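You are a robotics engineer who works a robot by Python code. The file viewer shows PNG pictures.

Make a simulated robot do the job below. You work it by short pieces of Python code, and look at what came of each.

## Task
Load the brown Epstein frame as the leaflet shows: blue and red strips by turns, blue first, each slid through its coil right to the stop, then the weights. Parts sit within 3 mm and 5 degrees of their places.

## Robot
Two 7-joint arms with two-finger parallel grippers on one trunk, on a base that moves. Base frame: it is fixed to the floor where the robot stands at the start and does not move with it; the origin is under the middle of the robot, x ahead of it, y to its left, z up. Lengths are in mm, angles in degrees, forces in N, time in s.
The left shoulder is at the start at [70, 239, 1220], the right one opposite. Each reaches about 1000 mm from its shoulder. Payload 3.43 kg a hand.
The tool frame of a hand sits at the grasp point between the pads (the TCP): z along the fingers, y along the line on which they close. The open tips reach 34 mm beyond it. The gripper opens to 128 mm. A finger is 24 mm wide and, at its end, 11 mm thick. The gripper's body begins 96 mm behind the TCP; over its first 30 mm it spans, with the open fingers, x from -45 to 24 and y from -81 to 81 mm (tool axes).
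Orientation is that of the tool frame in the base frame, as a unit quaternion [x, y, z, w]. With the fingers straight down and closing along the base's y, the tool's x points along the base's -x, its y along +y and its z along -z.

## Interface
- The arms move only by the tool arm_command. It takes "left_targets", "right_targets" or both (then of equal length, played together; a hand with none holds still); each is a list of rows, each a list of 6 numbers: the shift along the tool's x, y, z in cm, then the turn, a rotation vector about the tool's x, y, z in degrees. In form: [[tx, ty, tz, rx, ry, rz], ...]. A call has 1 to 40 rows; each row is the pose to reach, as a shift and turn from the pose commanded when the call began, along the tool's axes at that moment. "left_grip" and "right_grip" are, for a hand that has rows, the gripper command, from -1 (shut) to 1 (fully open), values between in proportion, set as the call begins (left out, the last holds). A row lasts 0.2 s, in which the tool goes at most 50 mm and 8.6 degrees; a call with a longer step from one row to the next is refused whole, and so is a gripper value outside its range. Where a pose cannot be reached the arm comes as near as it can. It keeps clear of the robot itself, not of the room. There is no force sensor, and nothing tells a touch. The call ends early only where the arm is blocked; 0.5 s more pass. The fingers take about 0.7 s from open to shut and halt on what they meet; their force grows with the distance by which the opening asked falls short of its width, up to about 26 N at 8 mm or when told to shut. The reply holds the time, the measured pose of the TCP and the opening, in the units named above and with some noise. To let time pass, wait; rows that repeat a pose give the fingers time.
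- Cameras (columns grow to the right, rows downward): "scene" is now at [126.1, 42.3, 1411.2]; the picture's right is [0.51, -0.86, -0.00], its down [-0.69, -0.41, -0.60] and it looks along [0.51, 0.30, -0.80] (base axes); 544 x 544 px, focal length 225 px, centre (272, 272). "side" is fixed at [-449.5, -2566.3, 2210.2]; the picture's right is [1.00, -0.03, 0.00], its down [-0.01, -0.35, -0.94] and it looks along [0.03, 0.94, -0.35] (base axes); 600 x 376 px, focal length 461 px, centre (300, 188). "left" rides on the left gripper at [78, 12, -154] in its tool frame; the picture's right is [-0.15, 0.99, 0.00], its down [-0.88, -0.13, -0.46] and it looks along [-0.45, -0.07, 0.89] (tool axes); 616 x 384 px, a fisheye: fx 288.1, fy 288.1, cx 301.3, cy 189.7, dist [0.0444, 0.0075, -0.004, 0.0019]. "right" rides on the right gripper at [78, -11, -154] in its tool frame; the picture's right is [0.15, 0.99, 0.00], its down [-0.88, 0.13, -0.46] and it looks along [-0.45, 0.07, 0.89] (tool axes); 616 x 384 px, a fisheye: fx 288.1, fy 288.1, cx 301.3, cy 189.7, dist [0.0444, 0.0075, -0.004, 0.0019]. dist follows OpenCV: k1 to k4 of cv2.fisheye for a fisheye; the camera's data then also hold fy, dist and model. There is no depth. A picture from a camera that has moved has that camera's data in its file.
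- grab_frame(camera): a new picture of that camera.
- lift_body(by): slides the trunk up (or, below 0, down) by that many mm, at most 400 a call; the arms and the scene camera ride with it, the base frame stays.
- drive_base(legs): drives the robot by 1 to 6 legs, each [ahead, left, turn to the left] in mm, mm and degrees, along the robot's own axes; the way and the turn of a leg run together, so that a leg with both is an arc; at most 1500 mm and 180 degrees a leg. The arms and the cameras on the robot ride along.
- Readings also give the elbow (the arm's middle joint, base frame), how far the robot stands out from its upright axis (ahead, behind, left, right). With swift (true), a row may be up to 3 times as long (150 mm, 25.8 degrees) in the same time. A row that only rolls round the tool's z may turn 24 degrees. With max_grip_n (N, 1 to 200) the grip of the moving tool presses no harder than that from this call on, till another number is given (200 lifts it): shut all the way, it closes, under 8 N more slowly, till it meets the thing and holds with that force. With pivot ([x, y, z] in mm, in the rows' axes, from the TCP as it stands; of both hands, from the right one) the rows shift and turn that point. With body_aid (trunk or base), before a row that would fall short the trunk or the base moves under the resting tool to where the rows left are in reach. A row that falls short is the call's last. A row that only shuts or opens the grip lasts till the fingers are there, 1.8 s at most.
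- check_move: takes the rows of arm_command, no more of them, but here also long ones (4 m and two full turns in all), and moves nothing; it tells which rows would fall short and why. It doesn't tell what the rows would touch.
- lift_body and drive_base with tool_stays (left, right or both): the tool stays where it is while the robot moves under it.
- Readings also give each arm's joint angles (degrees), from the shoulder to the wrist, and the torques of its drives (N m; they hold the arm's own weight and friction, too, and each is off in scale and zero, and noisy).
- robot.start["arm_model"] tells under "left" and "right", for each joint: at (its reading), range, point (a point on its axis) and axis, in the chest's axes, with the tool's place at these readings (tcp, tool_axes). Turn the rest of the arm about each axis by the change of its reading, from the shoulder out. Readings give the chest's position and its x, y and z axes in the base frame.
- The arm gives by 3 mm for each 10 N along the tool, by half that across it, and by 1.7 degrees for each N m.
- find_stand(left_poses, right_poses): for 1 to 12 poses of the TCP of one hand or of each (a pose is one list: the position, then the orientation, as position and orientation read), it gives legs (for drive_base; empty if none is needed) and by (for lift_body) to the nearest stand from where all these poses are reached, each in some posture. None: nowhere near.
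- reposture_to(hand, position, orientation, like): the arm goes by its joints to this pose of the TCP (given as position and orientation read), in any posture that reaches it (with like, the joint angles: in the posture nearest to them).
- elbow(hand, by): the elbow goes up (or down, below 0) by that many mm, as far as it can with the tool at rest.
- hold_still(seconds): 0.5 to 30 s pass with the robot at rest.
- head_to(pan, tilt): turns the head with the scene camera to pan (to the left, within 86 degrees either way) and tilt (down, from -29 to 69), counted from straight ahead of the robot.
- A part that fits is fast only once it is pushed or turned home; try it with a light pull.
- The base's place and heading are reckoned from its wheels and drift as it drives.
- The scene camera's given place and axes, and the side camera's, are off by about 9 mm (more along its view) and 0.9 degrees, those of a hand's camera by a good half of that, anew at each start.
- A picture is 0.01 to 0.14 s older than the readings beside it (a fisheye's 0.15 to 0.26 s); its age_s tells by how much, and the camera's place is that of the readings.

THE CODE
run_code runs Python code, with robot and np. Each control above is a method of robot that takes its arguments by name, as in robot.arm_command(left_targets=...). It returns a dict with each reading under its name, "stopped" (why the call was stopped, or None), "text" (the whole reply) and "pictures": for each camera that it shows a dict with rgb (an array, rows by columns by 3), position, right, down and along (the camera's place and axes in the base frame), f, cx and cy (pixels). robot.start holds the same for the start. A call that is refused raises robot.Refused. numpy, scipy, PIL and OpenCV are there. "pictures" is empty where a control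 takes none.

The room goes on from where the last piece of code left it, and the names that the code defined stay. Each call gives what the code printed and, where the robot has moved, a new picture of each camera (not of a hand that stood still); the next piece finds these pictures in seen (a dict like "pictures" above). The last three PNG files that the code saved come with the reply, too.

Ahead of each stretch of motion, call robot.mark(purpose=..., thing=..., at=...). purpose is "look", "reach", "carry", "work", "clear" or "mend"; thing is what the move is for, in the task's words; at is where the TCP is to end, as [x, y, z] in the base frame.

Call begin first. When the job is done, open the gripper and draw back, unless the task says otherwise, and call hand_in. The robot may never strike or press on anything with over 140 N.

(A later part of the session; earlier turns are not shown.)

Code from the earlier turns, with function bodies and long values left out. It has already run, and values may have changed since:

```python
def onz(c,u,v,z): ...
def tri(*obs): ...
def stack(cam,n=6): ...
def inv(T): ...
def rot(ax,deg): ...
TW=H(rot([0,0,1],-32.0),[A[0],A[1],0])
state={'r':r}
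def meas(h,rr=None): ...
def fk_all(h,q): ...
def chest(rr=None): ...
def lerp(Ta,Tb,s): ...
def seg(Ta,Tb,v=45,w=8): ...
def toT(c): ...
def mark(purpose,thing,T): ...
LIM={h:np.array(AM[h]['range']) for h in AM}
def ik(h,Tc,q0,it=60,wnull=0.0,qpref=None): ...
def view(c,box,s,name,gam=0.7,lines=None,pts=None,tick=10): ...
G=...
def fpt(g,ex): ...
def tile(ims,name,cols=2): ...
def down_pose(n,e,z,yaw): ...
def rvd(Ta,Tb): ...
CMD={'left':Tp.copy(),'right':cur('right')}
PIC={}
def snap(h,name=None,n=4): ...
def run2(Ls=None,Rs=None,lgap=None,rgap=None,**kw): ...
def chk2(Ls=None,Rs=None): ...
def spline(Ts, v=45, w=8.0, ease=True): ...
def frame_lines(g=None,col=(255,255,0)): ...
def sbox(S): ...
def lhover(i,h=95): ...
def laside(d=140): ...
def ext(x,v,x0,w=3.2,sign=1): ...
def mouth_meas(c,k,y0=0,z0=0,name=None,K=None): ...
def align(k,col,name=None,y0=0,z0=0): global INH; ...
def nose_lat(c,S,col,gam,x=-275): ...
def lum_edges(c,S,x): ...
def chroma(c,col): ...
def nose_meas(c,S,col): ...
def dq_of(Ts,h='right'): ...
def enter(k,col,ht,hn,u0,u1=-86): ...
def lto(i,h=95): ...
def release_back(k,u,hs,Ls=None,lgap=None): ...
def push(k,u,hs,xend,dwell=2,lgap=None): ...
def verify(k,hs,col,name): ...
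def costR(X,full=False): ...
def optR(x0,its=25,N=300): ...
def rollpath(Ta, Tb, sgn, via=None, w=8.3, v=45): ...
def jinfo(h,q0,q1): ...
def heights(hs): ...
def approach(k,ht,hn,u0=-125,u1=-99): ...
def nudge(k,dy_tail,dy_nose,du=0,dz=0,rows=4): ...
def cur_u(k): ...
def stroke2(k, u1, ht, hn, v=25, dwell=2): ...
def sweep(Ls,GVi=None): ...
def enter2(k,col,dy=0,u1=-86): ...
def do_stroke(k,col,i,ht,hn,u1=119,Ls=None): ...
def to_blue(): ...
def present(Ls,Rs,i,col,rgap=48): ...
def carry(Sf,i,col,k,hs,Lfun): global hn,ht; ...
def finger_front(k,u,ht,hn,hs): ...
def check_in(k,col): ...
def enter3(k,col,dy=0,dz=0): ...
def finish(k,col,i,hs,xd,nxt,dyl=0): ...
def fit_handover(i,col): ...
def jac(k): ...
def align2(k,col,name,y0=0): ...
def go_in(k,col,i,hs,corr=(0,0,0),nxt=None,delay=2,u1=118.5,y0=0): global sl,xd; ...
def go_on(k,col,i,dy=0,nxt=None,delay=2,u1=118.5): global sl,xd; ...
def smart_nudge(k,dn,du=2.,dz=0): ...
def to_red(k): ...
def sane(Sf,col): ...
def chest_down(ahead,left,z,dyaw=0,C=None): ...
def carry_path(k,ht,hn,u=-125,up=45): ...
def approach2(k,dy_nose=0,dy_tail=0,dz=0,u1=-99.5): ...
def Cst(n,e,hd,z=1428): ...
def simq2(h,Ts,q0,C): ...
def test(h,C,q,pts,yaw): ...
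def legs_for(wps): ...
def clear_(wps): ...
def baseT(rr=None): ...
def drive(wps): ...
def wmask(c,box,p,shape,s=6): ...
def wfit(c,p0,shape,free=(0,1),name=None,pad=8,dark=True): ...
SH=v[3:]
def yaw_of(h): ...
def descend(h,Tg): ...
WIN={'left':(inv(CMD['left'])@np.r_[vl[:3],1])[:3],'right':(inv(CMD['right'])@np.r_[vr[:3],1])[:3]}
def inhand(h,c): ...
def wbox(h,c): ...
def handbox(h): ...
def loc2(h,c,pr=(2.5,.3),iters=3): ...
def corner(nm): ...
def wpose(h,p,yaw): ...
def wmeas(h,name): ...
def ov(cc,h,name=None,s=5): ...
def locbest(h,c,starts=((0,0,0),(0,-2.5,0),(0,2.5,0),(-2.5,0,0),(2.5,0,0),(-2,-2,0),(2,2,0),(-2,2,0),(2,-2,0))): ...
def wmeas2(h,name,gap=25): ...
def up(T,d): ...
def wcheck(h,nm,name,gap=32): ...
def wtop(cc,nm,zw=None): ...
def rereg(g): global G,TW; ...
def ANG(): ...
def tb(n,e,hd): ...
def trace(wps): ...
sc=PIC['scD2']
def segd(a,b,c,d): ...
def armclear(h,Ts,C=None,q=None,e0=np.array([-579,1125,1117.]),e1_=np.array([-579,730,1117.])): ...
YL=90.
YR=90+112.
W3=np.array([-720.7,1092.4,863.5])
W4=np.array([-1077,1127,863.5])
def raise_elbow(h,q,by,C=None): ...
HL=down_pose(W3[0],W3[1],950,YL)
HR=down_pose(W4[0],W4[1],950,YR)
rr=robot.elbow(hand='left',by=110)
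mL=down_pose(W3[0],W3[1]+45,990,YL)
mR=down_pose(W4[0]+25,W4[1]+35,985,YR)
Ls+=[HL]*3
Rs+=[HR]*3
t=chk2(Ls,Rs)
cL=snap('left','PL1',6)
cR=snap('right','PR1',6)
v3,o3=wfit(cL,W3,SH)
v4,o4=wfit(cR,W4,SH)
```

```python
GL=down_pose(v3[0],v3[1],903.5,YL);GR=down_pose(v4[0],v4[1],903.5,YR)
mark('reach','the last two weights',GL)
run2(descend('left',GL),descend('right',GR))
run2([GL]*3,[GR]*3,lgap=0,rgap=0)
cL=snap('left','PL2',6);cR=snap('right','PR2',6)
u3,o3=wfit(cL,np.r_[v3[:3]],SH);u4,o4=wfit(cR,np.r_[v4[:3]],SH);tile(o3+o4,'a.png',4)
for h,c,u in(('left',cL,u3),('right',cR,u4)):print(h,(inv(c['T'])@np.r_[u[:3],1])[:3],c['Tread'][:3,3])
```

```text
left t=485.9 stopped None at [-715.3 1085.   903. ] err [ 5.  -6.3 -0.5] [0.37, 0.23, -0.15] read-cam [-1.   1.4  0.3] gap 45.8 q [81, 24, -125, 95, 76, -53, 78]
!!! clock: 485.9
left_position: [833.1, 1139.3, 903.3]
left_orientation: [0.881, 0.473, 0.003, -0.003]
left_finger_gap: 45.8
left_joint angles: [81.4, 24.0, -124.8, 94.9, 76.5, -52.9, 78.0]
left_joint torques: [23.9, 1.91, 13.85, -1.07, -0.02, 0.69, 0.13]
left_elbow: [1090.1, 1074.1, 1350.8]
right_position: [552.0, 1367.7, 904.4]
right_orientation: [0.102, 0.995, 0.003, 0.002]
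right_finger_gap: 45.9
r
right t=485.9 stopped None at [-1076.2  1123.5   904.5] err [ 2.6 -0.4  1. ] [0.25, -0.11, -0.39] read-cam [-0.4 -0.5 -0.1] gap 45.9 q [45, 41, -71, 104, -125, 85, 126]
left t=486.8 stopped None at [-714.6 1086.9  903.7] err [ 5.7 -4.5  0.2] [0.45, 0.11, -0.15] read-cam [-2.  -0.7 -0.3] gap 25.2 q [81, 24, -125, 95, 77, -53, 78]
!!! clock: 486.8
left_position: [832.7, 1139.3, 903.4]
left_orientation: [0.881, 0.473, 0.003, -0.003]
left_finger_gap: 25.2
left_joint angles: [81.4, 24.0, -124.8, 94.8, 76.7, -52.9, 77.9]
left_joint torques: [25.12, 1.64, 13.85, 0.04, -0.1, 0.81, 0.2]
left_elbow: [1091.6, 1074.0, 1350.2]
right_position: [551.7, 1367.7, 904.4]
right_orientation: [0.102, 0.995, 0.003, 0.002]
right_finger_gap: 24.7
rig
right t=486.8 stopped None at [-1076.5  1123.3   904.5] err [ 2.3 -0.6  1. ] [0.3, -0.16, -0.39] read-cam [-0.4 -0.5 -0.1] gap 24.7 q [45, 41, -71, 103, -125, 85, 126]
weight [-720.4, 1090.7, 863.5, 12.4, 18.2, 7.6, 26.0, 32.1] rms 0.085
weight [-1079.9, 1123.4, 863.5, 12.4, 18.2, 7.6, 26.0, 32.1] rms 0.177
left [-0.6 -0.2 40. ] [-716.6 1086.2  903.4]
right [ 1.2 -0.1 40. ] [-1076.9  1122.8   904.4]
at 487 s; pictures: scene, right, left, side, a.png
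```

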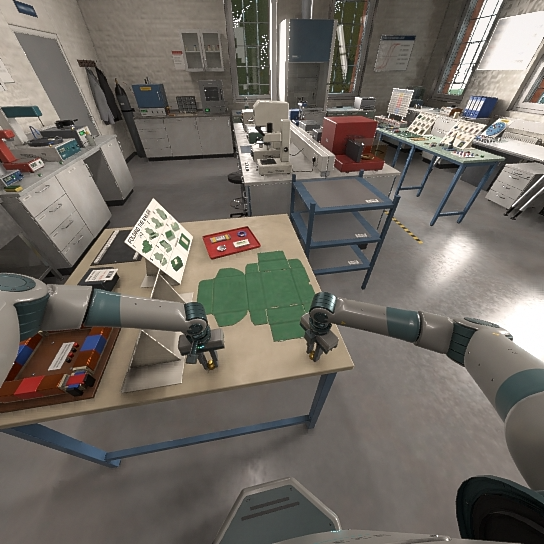

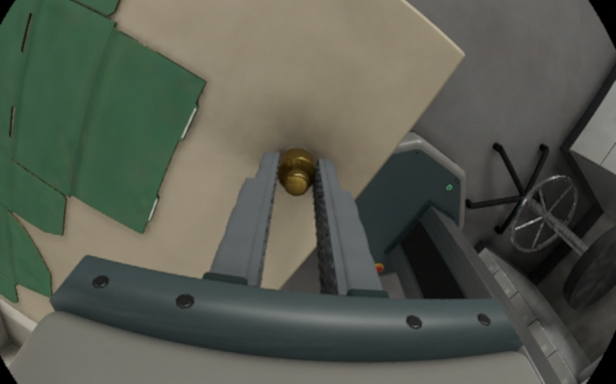

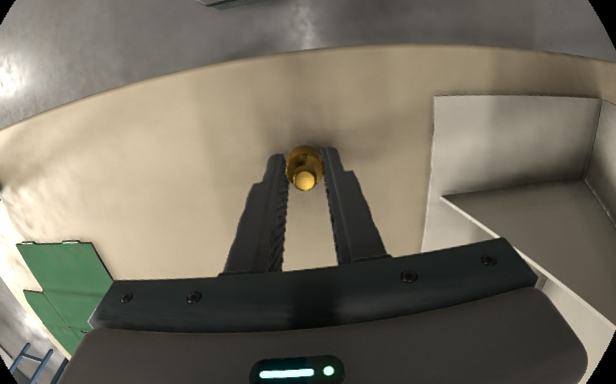

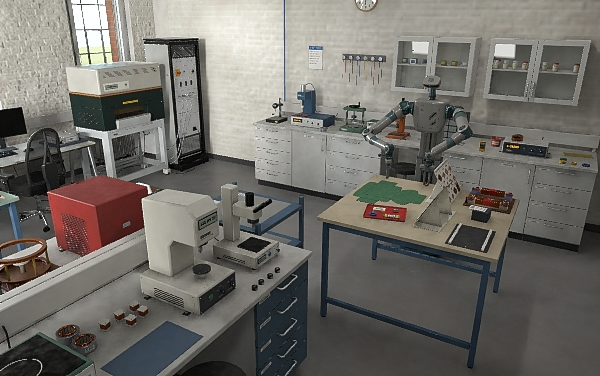

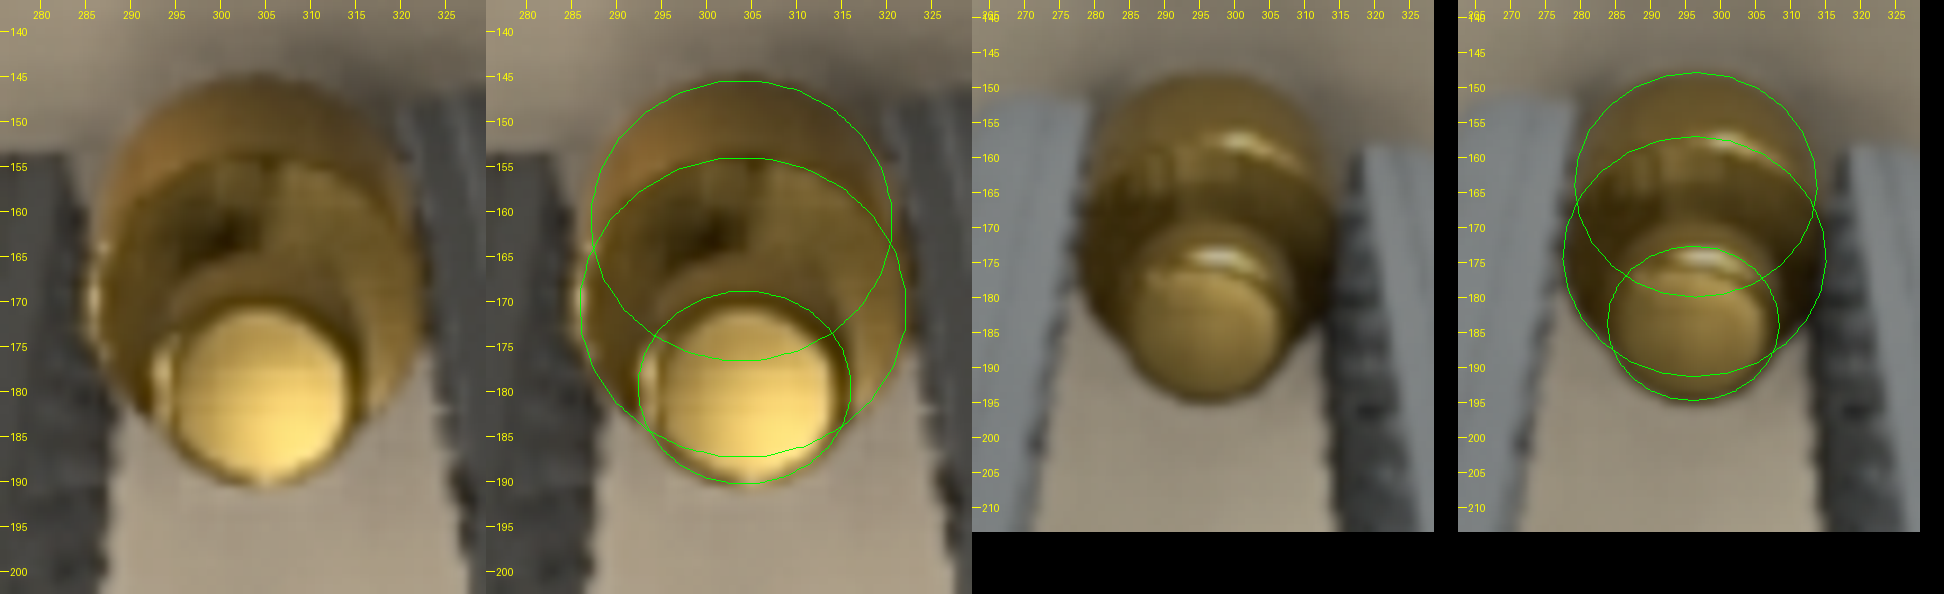

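```python
WIN['left']=np.array([-0.6,-0.2,40.]);WIN['right']=np.array([1.1,-0.1,40.])
CL=chest_down(390,130,1025);CR=chest_down(372,-140,1025,108)
mL=up(CMD['left'],75);mR=up(CMD['right'],75)
Ls=spline([CMD['left'],mL,CL]);Rs=spline([CMD['right'],mR,CR])
t=chk2(Ls,Rs);print(t);assert 'short' not in t
qL=armclear('left',Ls);qR=armclear('right',Rs)
for bn in(-170,-130,-90):
    C=Cst(bn,1655,270);print(bn)
    armclear('left',[down_pose(-43,1067,1000,89),down_pose(-43,1067,957,89)],C,qL)
    armclear('right',[down_pose(-293,1072,1000,183),down_pose(-293,1072,957,183)],C,qR)
mark('carry','the last two weights to the frame',[-43,1067,957])
run2(Ls,Rs)
print(state['r']['stopped'])
```

```text
every row is in reach
left axis distance upper/fore/hand [276. 120. 141.] q [  91.   29. -124.  132.   66.  -65.  108.] elbow [-429. 1180. 1416.] wrist [-723. 1244. 1261.] err [0. 0.]
right axis distance upper/fore/hand [724. 460. 437.] q [  46.   36.  -71.  135. -122.  107.  160.] elbow [-1319.  1306.  1181.] wrist [-993. 1264. 1261.] err [0. 0.]
-170
left axis distance upper/fore/hand [817. 541. 536.] q [  86.   23. -123.   91.   85.  -56.   70.] elbow [ 209. 1186. 1384.] wrist [ -43. 1067. 1193.] err [0. 0.]
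right axis distance upper/fore/hand [162. 144. 281.] q [  51.   26.  -68.   92. -124.   94.  146.] elbow [-567. 1270. 1189.] wrist [-293. 1072. 1193.] err [0. 0.]
-130
left axis distance upper/fore/hand [831. 541. 536.] q [  85.   18. -121.   89.   85.  -57.   73.] elbow [ 218. 1177. 1378.] wrist [ -43. 1067. 1193.] err [0. 0.]
right axis distance upper/fore/hand [176. 157. 286.] q [  51.   30.  -67.   94. -123.   93.  143.] elbow [-558. 1282. 1194.] wrist [-293. 1072. 1193.] err [0. 0.]
-90
left axis distance upper/fore/hand [842. 541. 536.] q [  84.   14. -120.   87.   86.  -58.   74.] elbow [ 225. 1171. 1371.] wrist [ -43. 1067. 1193.] err [0. 0.]
right axis distance upper/fore/hand [193. 171. 286.] q [  50.   34.  -66.   95. -122.   92.  140.] elbow [-546. 1296. 1201.] wrist [-293. 1072. 1193.] err [0. 0.]
left t=488.8 stopped None at [-716.8 1238.4 1026.4] err [ 6.1 -6.1  1.4] [0.61, 0.14, -0.32] read-cam [-1.3  0.5  1. ] gap 25.2 q [91, 30, -124, 132, 68, -65, 106]
!!! clock: 488.8
left_position: [915.2, 1267.7, 1027.4]
left_orientation: [0.883, 0.469, 0.004, -0.004]
left_finger_gap: 25.2
left_joint angles: [91.3, 30.1, -124.0, 131.6, 67.6, -64.7, 105.8]
left_joint torques: [20.29, 2.13, 13.27, 1.21, 0.1, 0.8, 0.13]
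left_elbow: [1133.6, 1059.4, 1419.3]
right_position: [700.6, 1436.8, 1027.2]
right_orientation: [0.139, 0.99, 0.0, 0.001]
right_finger_gap: 24.7
rig
right t=488.8 stopped None at [-989.6 1262.2 1027.4] err [ 3.2 -2.1  2.4] [0.14, -0.03, -0.42] read-cam [-0.8  0.1 -0.2] gap 24.7 q [46, 36, -71, 135, -122, 107, 161]
None
at 489 s; pictures: scene, right, left, side
```

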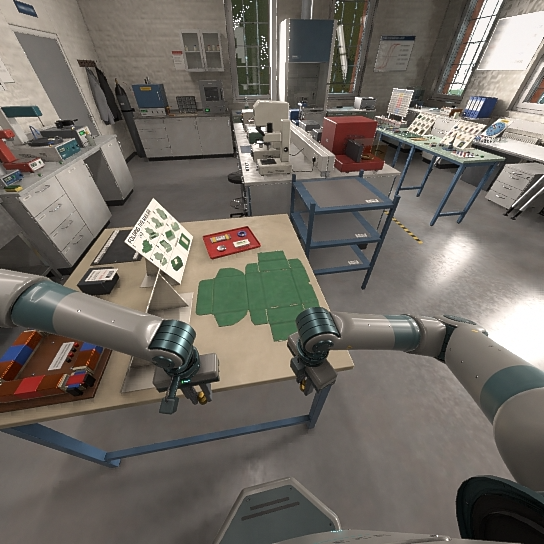

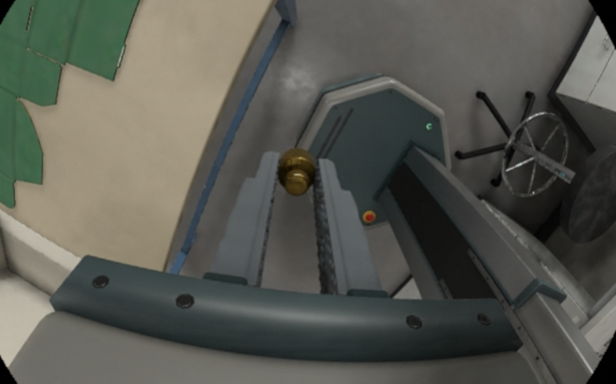

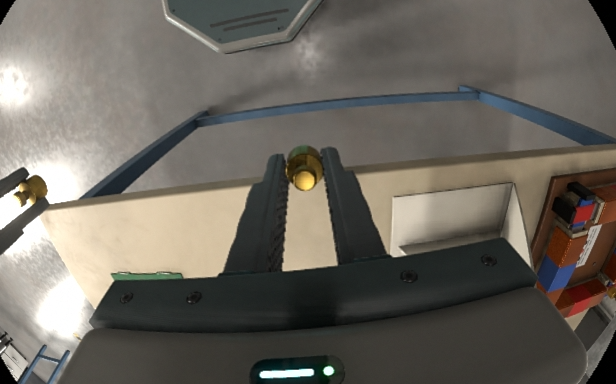

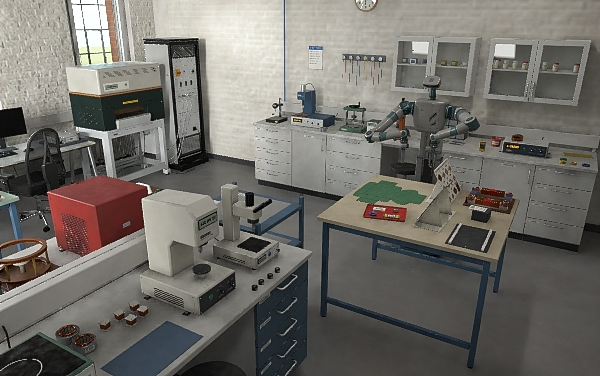

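```python
wps=[(-110,1655,270)]
clear_(wps)
drive(wps)
cR=snap('right','D3R',6);cL=snap('left','D3L',6);sc=toT(stack('scene',6));PIC['scD3']=sc
view(cR,(0,0,616,384),2,'a.png',.7,lines=frame_lines(),tick=20)
view(cL,(0,0,616,384),2,'b.png',.7,lines=frame_lines(),tick=20)
view(sc,(160,230,400,400),5,'c.png',.8,lines=frame_lines())
```

```text
table clearance 493.0 499.0
[[-665. 1645.  -90. -536. 1252. -806. 1271.]
 [-480. 1648.  -90. -351. 1255. -621. 1274.]
 [-295. 1652.  -90. -165. 1259. -435. 1277.]
 [-110. 1655.  -90.   20. 1262. -250. 1280.]]
left t=493.0 stopped None at [  20.5 1245.4 1026.2] err [ 6.3 -6.9  1.2] [0.63, 0.04, 0.2] read-cam [0.1 1.3 0.7] gap 25.2 q [91, 30, -124, 132, 68, -65, 106]
right t=493.0 stopped None at [-251.5 1271.1 1026.6] err [ 4.1 -1.6  1.6] [0.09, -0.19, 0.19] read-cam [-0.8 -1.1  0.1] gap 24.7 q [46, 36, -71, 135, -122, 107, 161]
None [-112.2 1650.5] -90.3 clock: 493.0
left_position: [1537.1, 868.7, 1026.9]
left_orientation: [0.882, 0.472, 0.004, -0.003]
left_finger_gap: 25.2
left_joint angles: [91.3, 30.0, -123.9, 131.6, 67.6, -64.7, 105.9]
left_joint
at 493 s; pictures: scene, right, left, side, a.png, b.png, c.png
```

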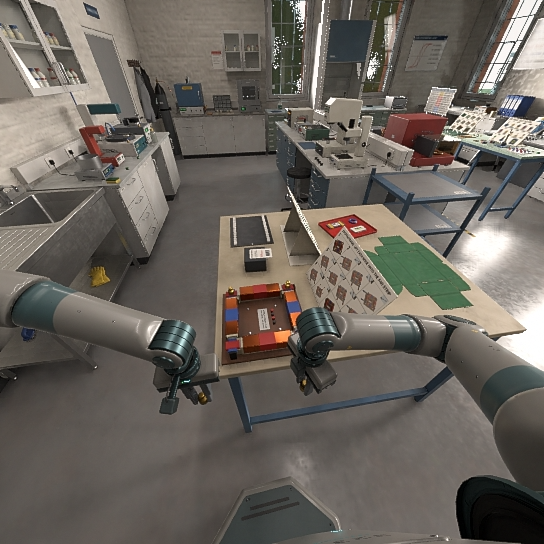

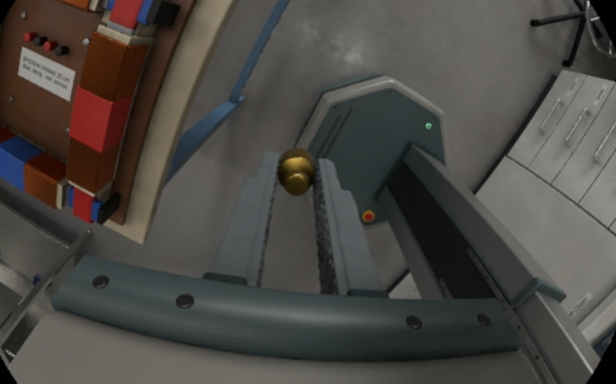

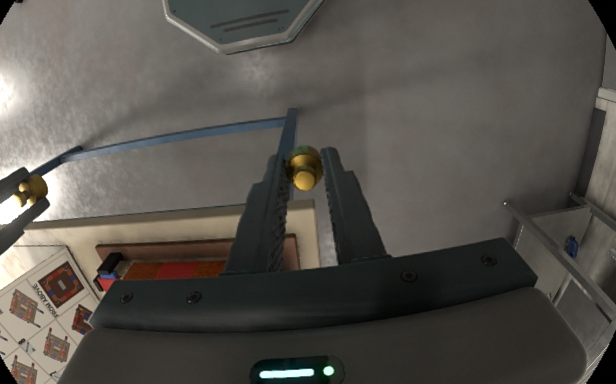

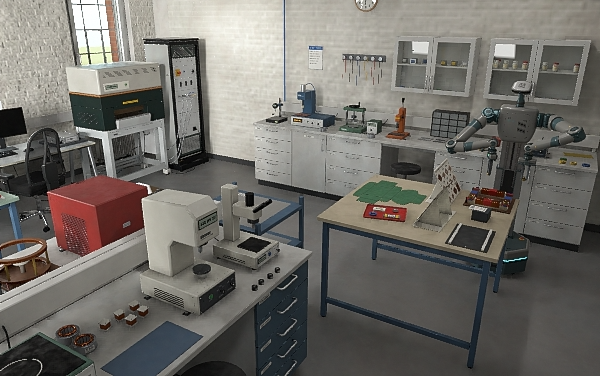

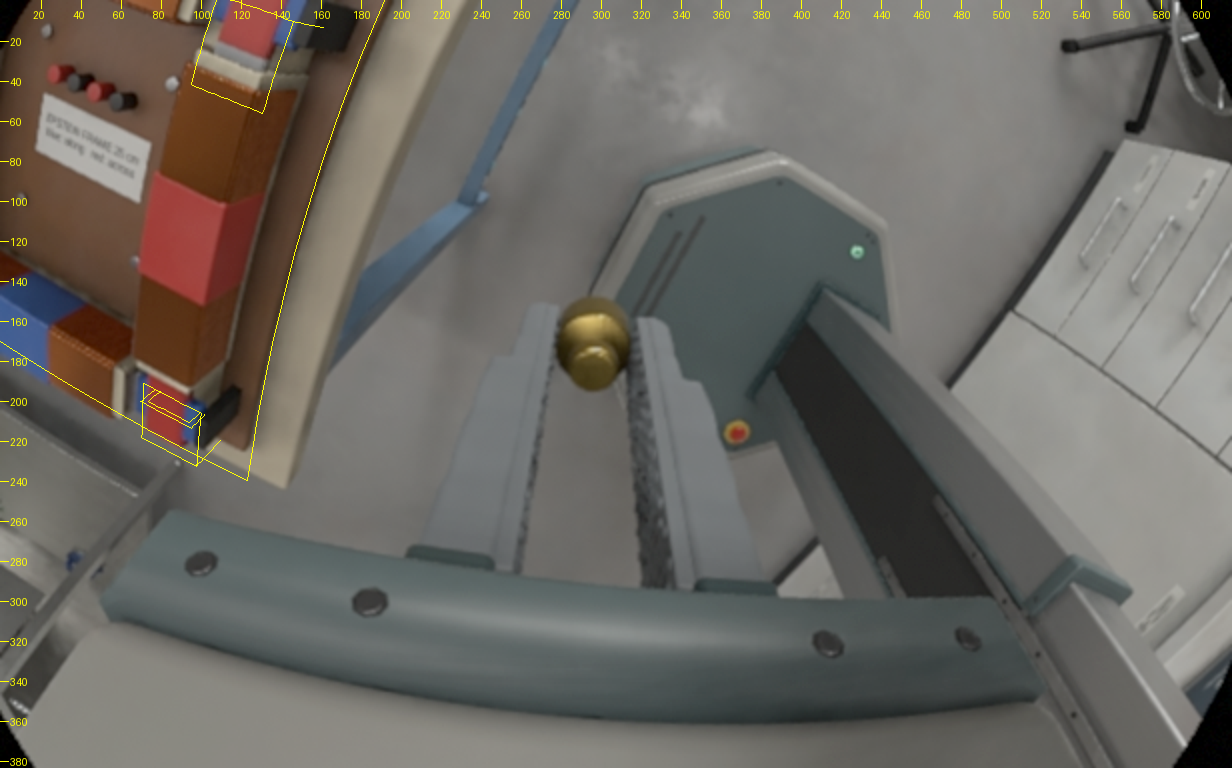

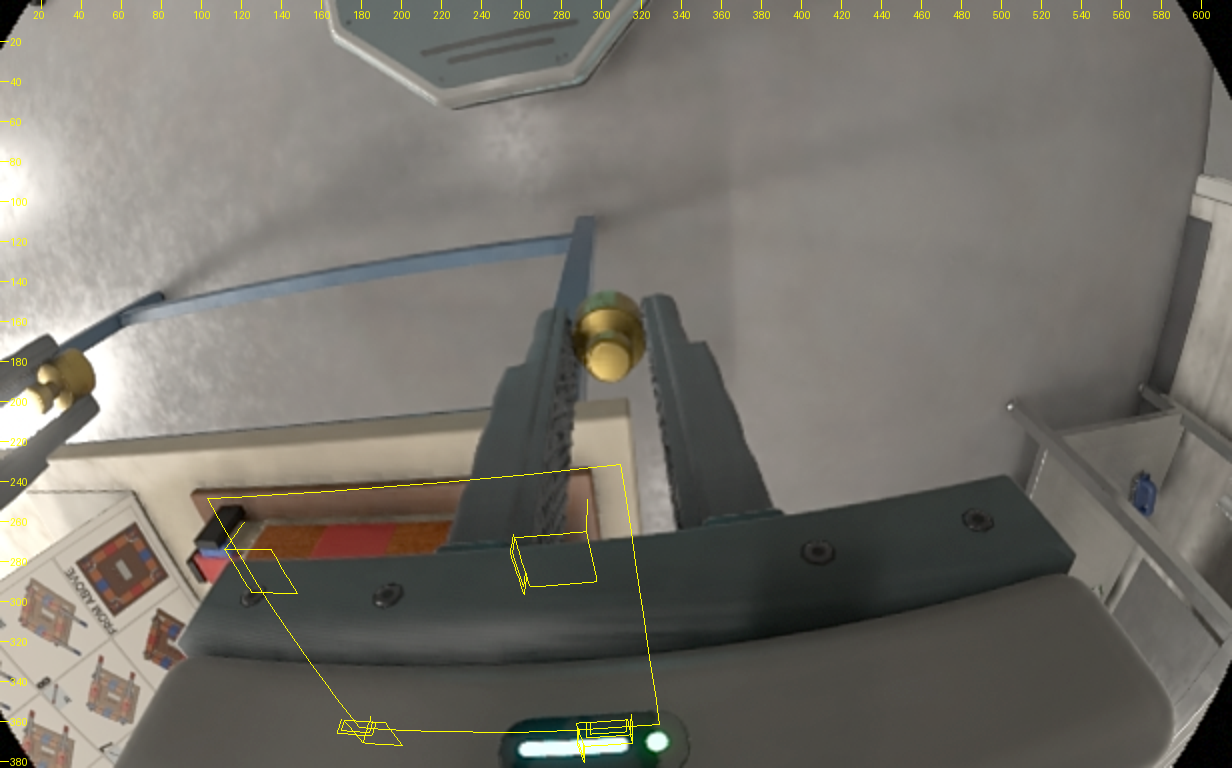

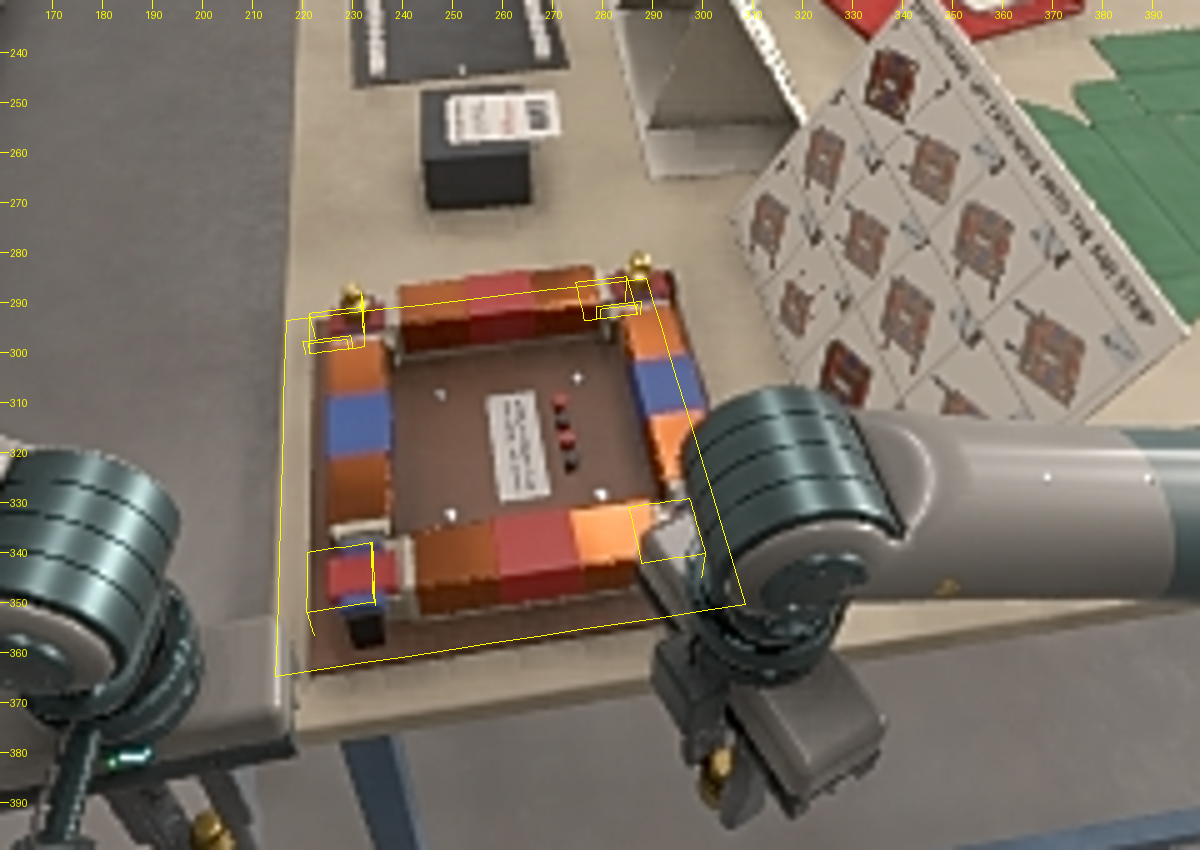

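```python
S=np.array([onz(cR,u,v,876) for u,v in[(23,15),(85.5,41),(10,97.5),(67,129.5)]]);print(S.round(1))
M=np.array([[-60.2,-60.2],[-60.2,60.2],[60.2,-60.2],[60.2,60.2]])
def fit2(S,M):
    a=S[:,:2]-S[:,:2].mean(0);b=M-M.mean(0);ps=np.arctan2((b[:,0]*a[:,1]-b[:,1]*a[:,0]).sum(),(a*b).sum());Rm=rot([0,0,1],np.degrees(ps))[:2,:2]
    t=S[:,:2].mean(0)-Rm@M.mean(0);print('res',(S[:,:2]-(M@Rm.T+t)).round(1).tolist());return t,np.degrees(ps)
t_,ps=fit2(S,M);print(t_,ps)
print('left cam plate corners',onz(cL,96,244.5,873.8).round(1),onz(cL,296,234,873.8).round(1))
print('right cam plate corner',onz(cR,122,224,873.8).round(1))
g=dict(G);g.update(cn=t_[0],ce=t_[1],psi=ps);print(fpt(g,(-168.2,168.2,873.8)).round(1),fpt(g,(168.2,168.2,873.8)).round(1))
view(cR,(0,0,200,250),4,'a.png',.7,lines=frame_lines(g),tick=20)
```

```text
[[-258.2  886.6  876. ]
 [-253.2 1004.5  876. ]
 [-141.7  880.7  876. ]
 [-135.9  999.3  876. ]]
res [[2.0, 1.2], [1.4, -1.2], [-1.8, 0.9], [-1.6, -0.8]]
[-197.3  942.7] -2.6579988235115137
left cam plate corners [-345.7 1125.2  873.8] [ -17.5 1108.9  873.8]
right cam plate corner [ -27.7 1104.7  873.8]
[-357.5 1118.6  873.8] [ -21.5 1103.   873.8]
at 493 s; pictures: a.png
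```

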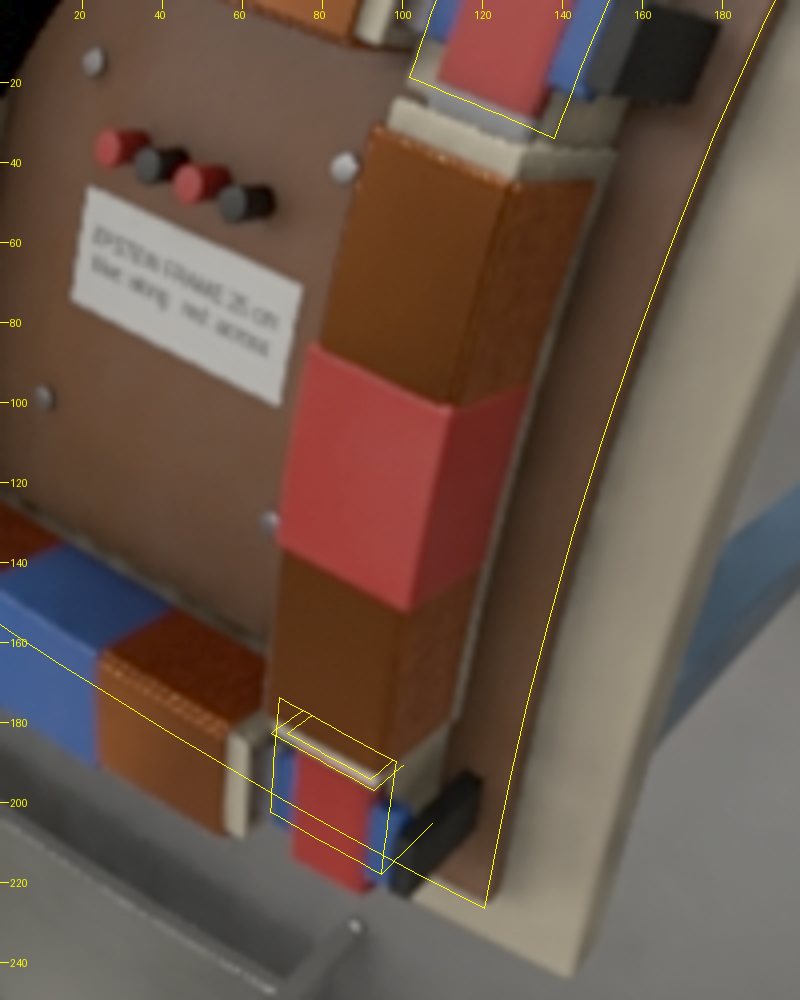

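```python
G=dict(G);G.update(cn=-194.,ce=940.,psi=-2.7)
TG={'left':'nr','right':'fr'};YW={'left':87.3,'right':177.3}
HL=wpose('left',corner('nr')+[3,4,31],YW['left']);HR=wpose('right',corner('fr')+[-1,-1,31],YW['right'])
mL=lerp(CMD['left'],HL,.75).copy();mL[2,3]=1012;mR=lerp(CMD['right'],HR,.75).copy();mR[2,3]=1012
Ls=spline([CMD['left'],mL,HL]);Rs=spline([CMD['right'],mR,HR])
Ls+=[HL]*3;Rs+=[HR]*3
t=chk2(Ls,Rs);print(t,len(Ls),len(Rs));assert 'short' not in t
armclear('right',Rs,e0=np.array([-600,1140,1117.]),e1_=np.array([-620,745,1117.]))
mark('carry','weights onto the two right corners',HL)
run2(Ls,Rs)
cR=snap('right','QR1',6);cL=snap('left','QL1',6);cR['gap']=cL['gap']=25
view(cR,(0,0,616,384),2,'a.png',.7,lines=frame_lines(),tick=20)
view(cL,(0,0,616,384),2,'b.png',.7,lines=frame_lines(),tick=20)
```

```text
every row is in reach 9 9
right axis distance upper/fore/hand [169. 156. 290.] q [  51.   35.  -64.   99. -121.   96.  148.] elbow [-576. 1282. 1205.] wrist [-313. 1070. 1222.] err [0. 0.]
left t=495.4 stopped None at [ -52.8 1058.9  986.8] err [ 7.2 -4.6  1. ] [0.47, 0.02, 0.2] read-cam [-1.1 -0.2 -0.4] gap 25.2 q [88, 17, -119, 92, 87, -60, 74]
!!! clock: 495.4
left_position: [1371.5, 752.5, 986.4]
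left_orientation: [0.891, 0.455, 0.004, -0.002]
left_finger_gap: 25.2
left_joint angles: [87.6, 16.8, -119.2, 92.0, 86.6, -60.3, 73.9]
left_joint torques: [26.99, 1.36, 15.06, -1.59, -0.14, 0.71, 0.19]
left_elbow: [1659.8, 685.5, 1392.8]
right_position: [1164.2, 898.0, 988.2]
right_orientation: [0.307, 0.952, 0.0, 0.0]
right_finger_gap: 24.7
right
right t=495.4 stopped None at [-305.9 1067.   986.5] err [ 7.  -2.8  0.8] [-0.0, 0.05, 0.18] read-cam [-1.2 -0.5  1.7] gap 24.7 q [51, 34, -64, 100, -121, 96, 149]
!!! clock: 495.4
left_position: [1371.5, 752.5, 986.4]
left_orientation: [0.891, 0.455, 0.004, -0.002]
left_finger_gap: 25.2
left_joint angles: [87.6, 16.8, -119.2, 92.0, 86.6, -60.3, 73.9]
left_joint torques: [26.99, 1.36, 15.06, -1.59, -0.14, 0.71, 0.19]
left_elbow: [1659.8, 685.5, 1392.8]
right_position: [1164.2, 898.0, 988.2]
right_orientation: [0.307, 0.952, 0.0, 0.0]
right_finger_gap: 24.7
right
at 495 s; pictures: scene, right, left, side, a.png, b.png
```

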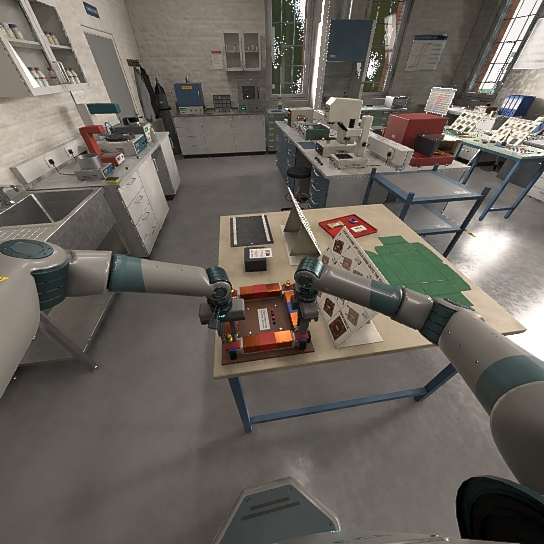

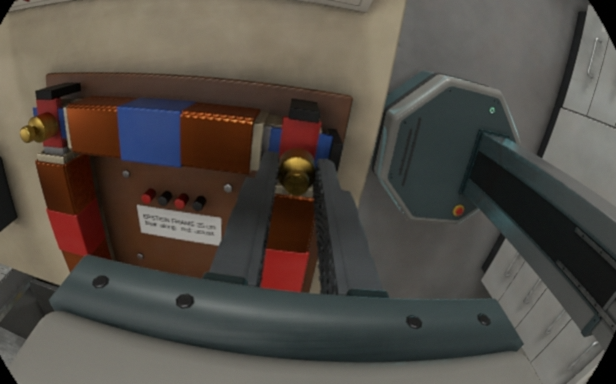

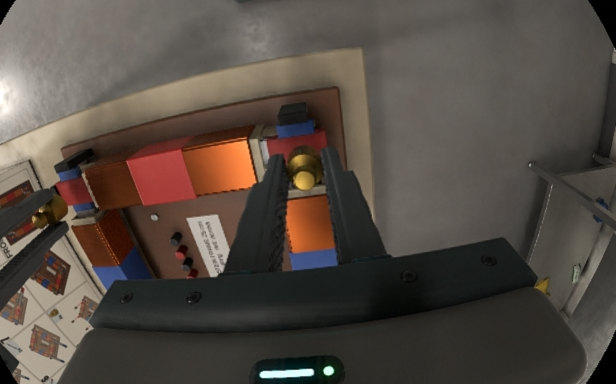

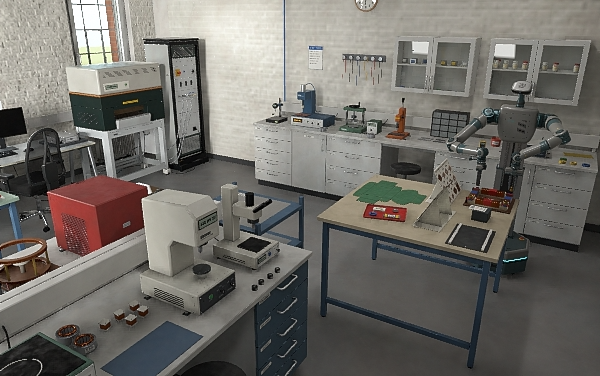

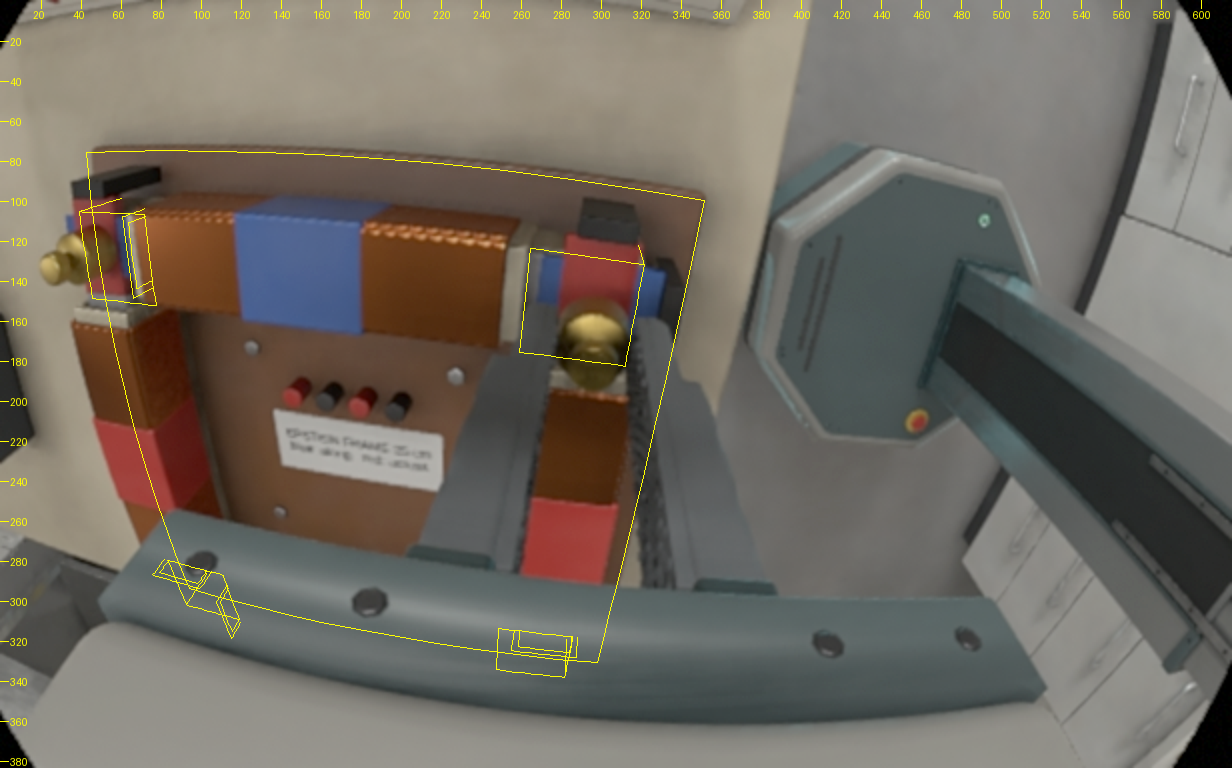

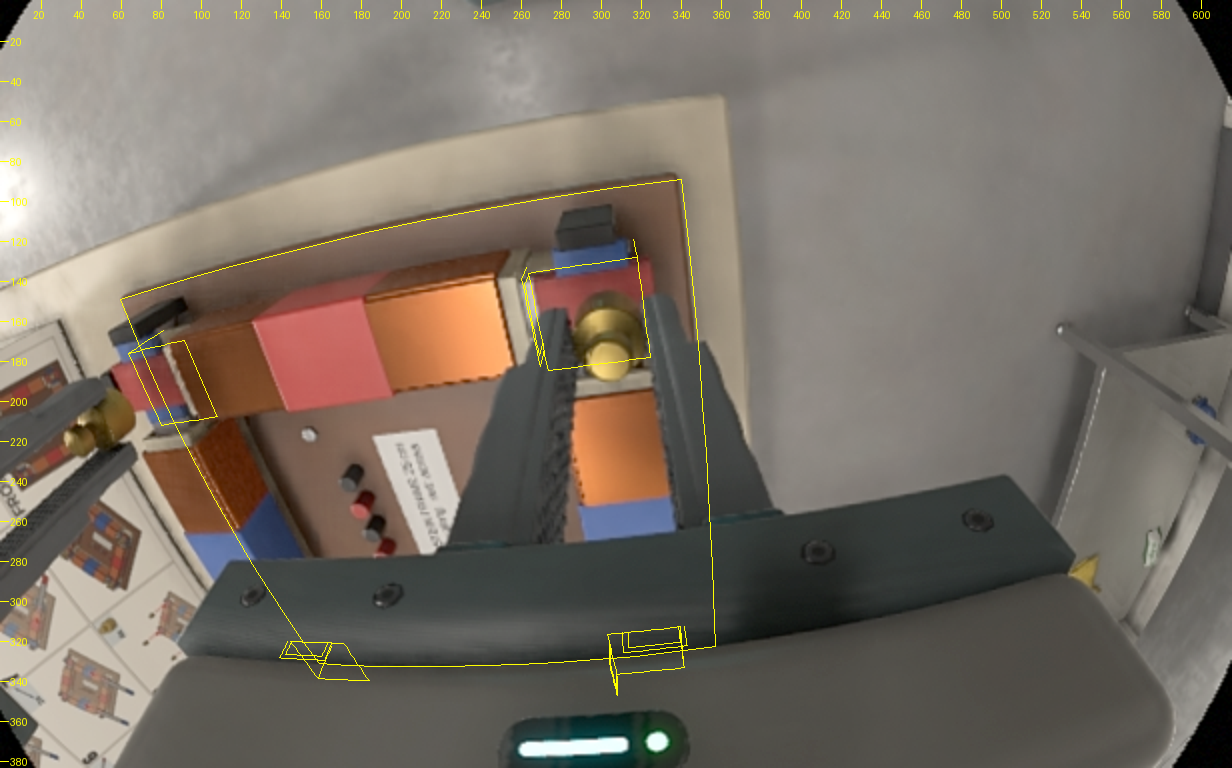

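```python
ST=[(a,b,0) for a in(-4,0,4) for b in(-4,0,4)]+[(0,0,3),(2,2,3),(-2,2,3),(2,-2,3),(-2,-2,3)]
ims=[];OFF={}
for h,c,nm in(('left',cL,'QL1'),('right',cR,'QR1')):
    cc=locbest(h,c,ST);PIC[nm+'c']=cc
    p=(cc['T']@np.r_[WIN[h],1])[:3];q=corner(TG[h]);OFF[h]=p-q
    print(h,np.round(p-q,1),'tilt',np.round(np.degrees(cc['T'][:2,2]),2).tolist(),'rot',np.round(rvd(c['T'],cc['T']),2).tolist());ims.append(ov(cc,h))
tile(ims,'a.png')
o1=inhand('left',cL);o2=inhand('right',cR);tile(o1+o2,'b.png',4)
tile([view(PIC[k+'c'],(20,60,380,290),3,None,.7,lines=frame_lines(),tick=20) for k in('QL1','QR1')],'c.png',1)
```

```text
left fits [(66, 0.21), (66, 0.22), (66, 0.22), (66, 0.22), (67, 0.23), (61, 0.2), (65, 0.23), (66, 0.24), (65, 0.24), (65, 0.31), (66, 0.33), (60, 0.44), (43, 0.52), (29, 0.32)]
left [ 6.1  2.4 30.7] tilt [-0.44, 0.82] rot [0.82, 0.44, -0.15]
right fits [(119, 0.27), (121, 0.3), (121, 0.3), (121, 0.31), (120, 0.31), (120, 0.31), (120, 0.31), (120, 0.31), (120, 0.31), (120, 0.31), (120, 0.31), (120, 0.32), (97, 0.62), (60, 0.33)]
right [-0.3 -1.1 33. ] tilt [0.19, -0.16] rot [-0.16, -0.19, -0.09]
weight [-60.2, 1062.2, 945.7, 12.4, 18.2, 7.6, 26.0, 32.1] rms 0.251
left in hand [-1.4 -0.2 40. ] was [-0.6 -0.2 40. ]
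weight [-313.3, 1069.7, 945.7, 12.4, 18.2, 7.6, 26.0, 32.1] rms 0.302
right in hand [ 0.4 -0.1 40. ] was [ 1.1 -0.1 40. ]
at 495 s; pictures: a.png, b.png, c.png
```

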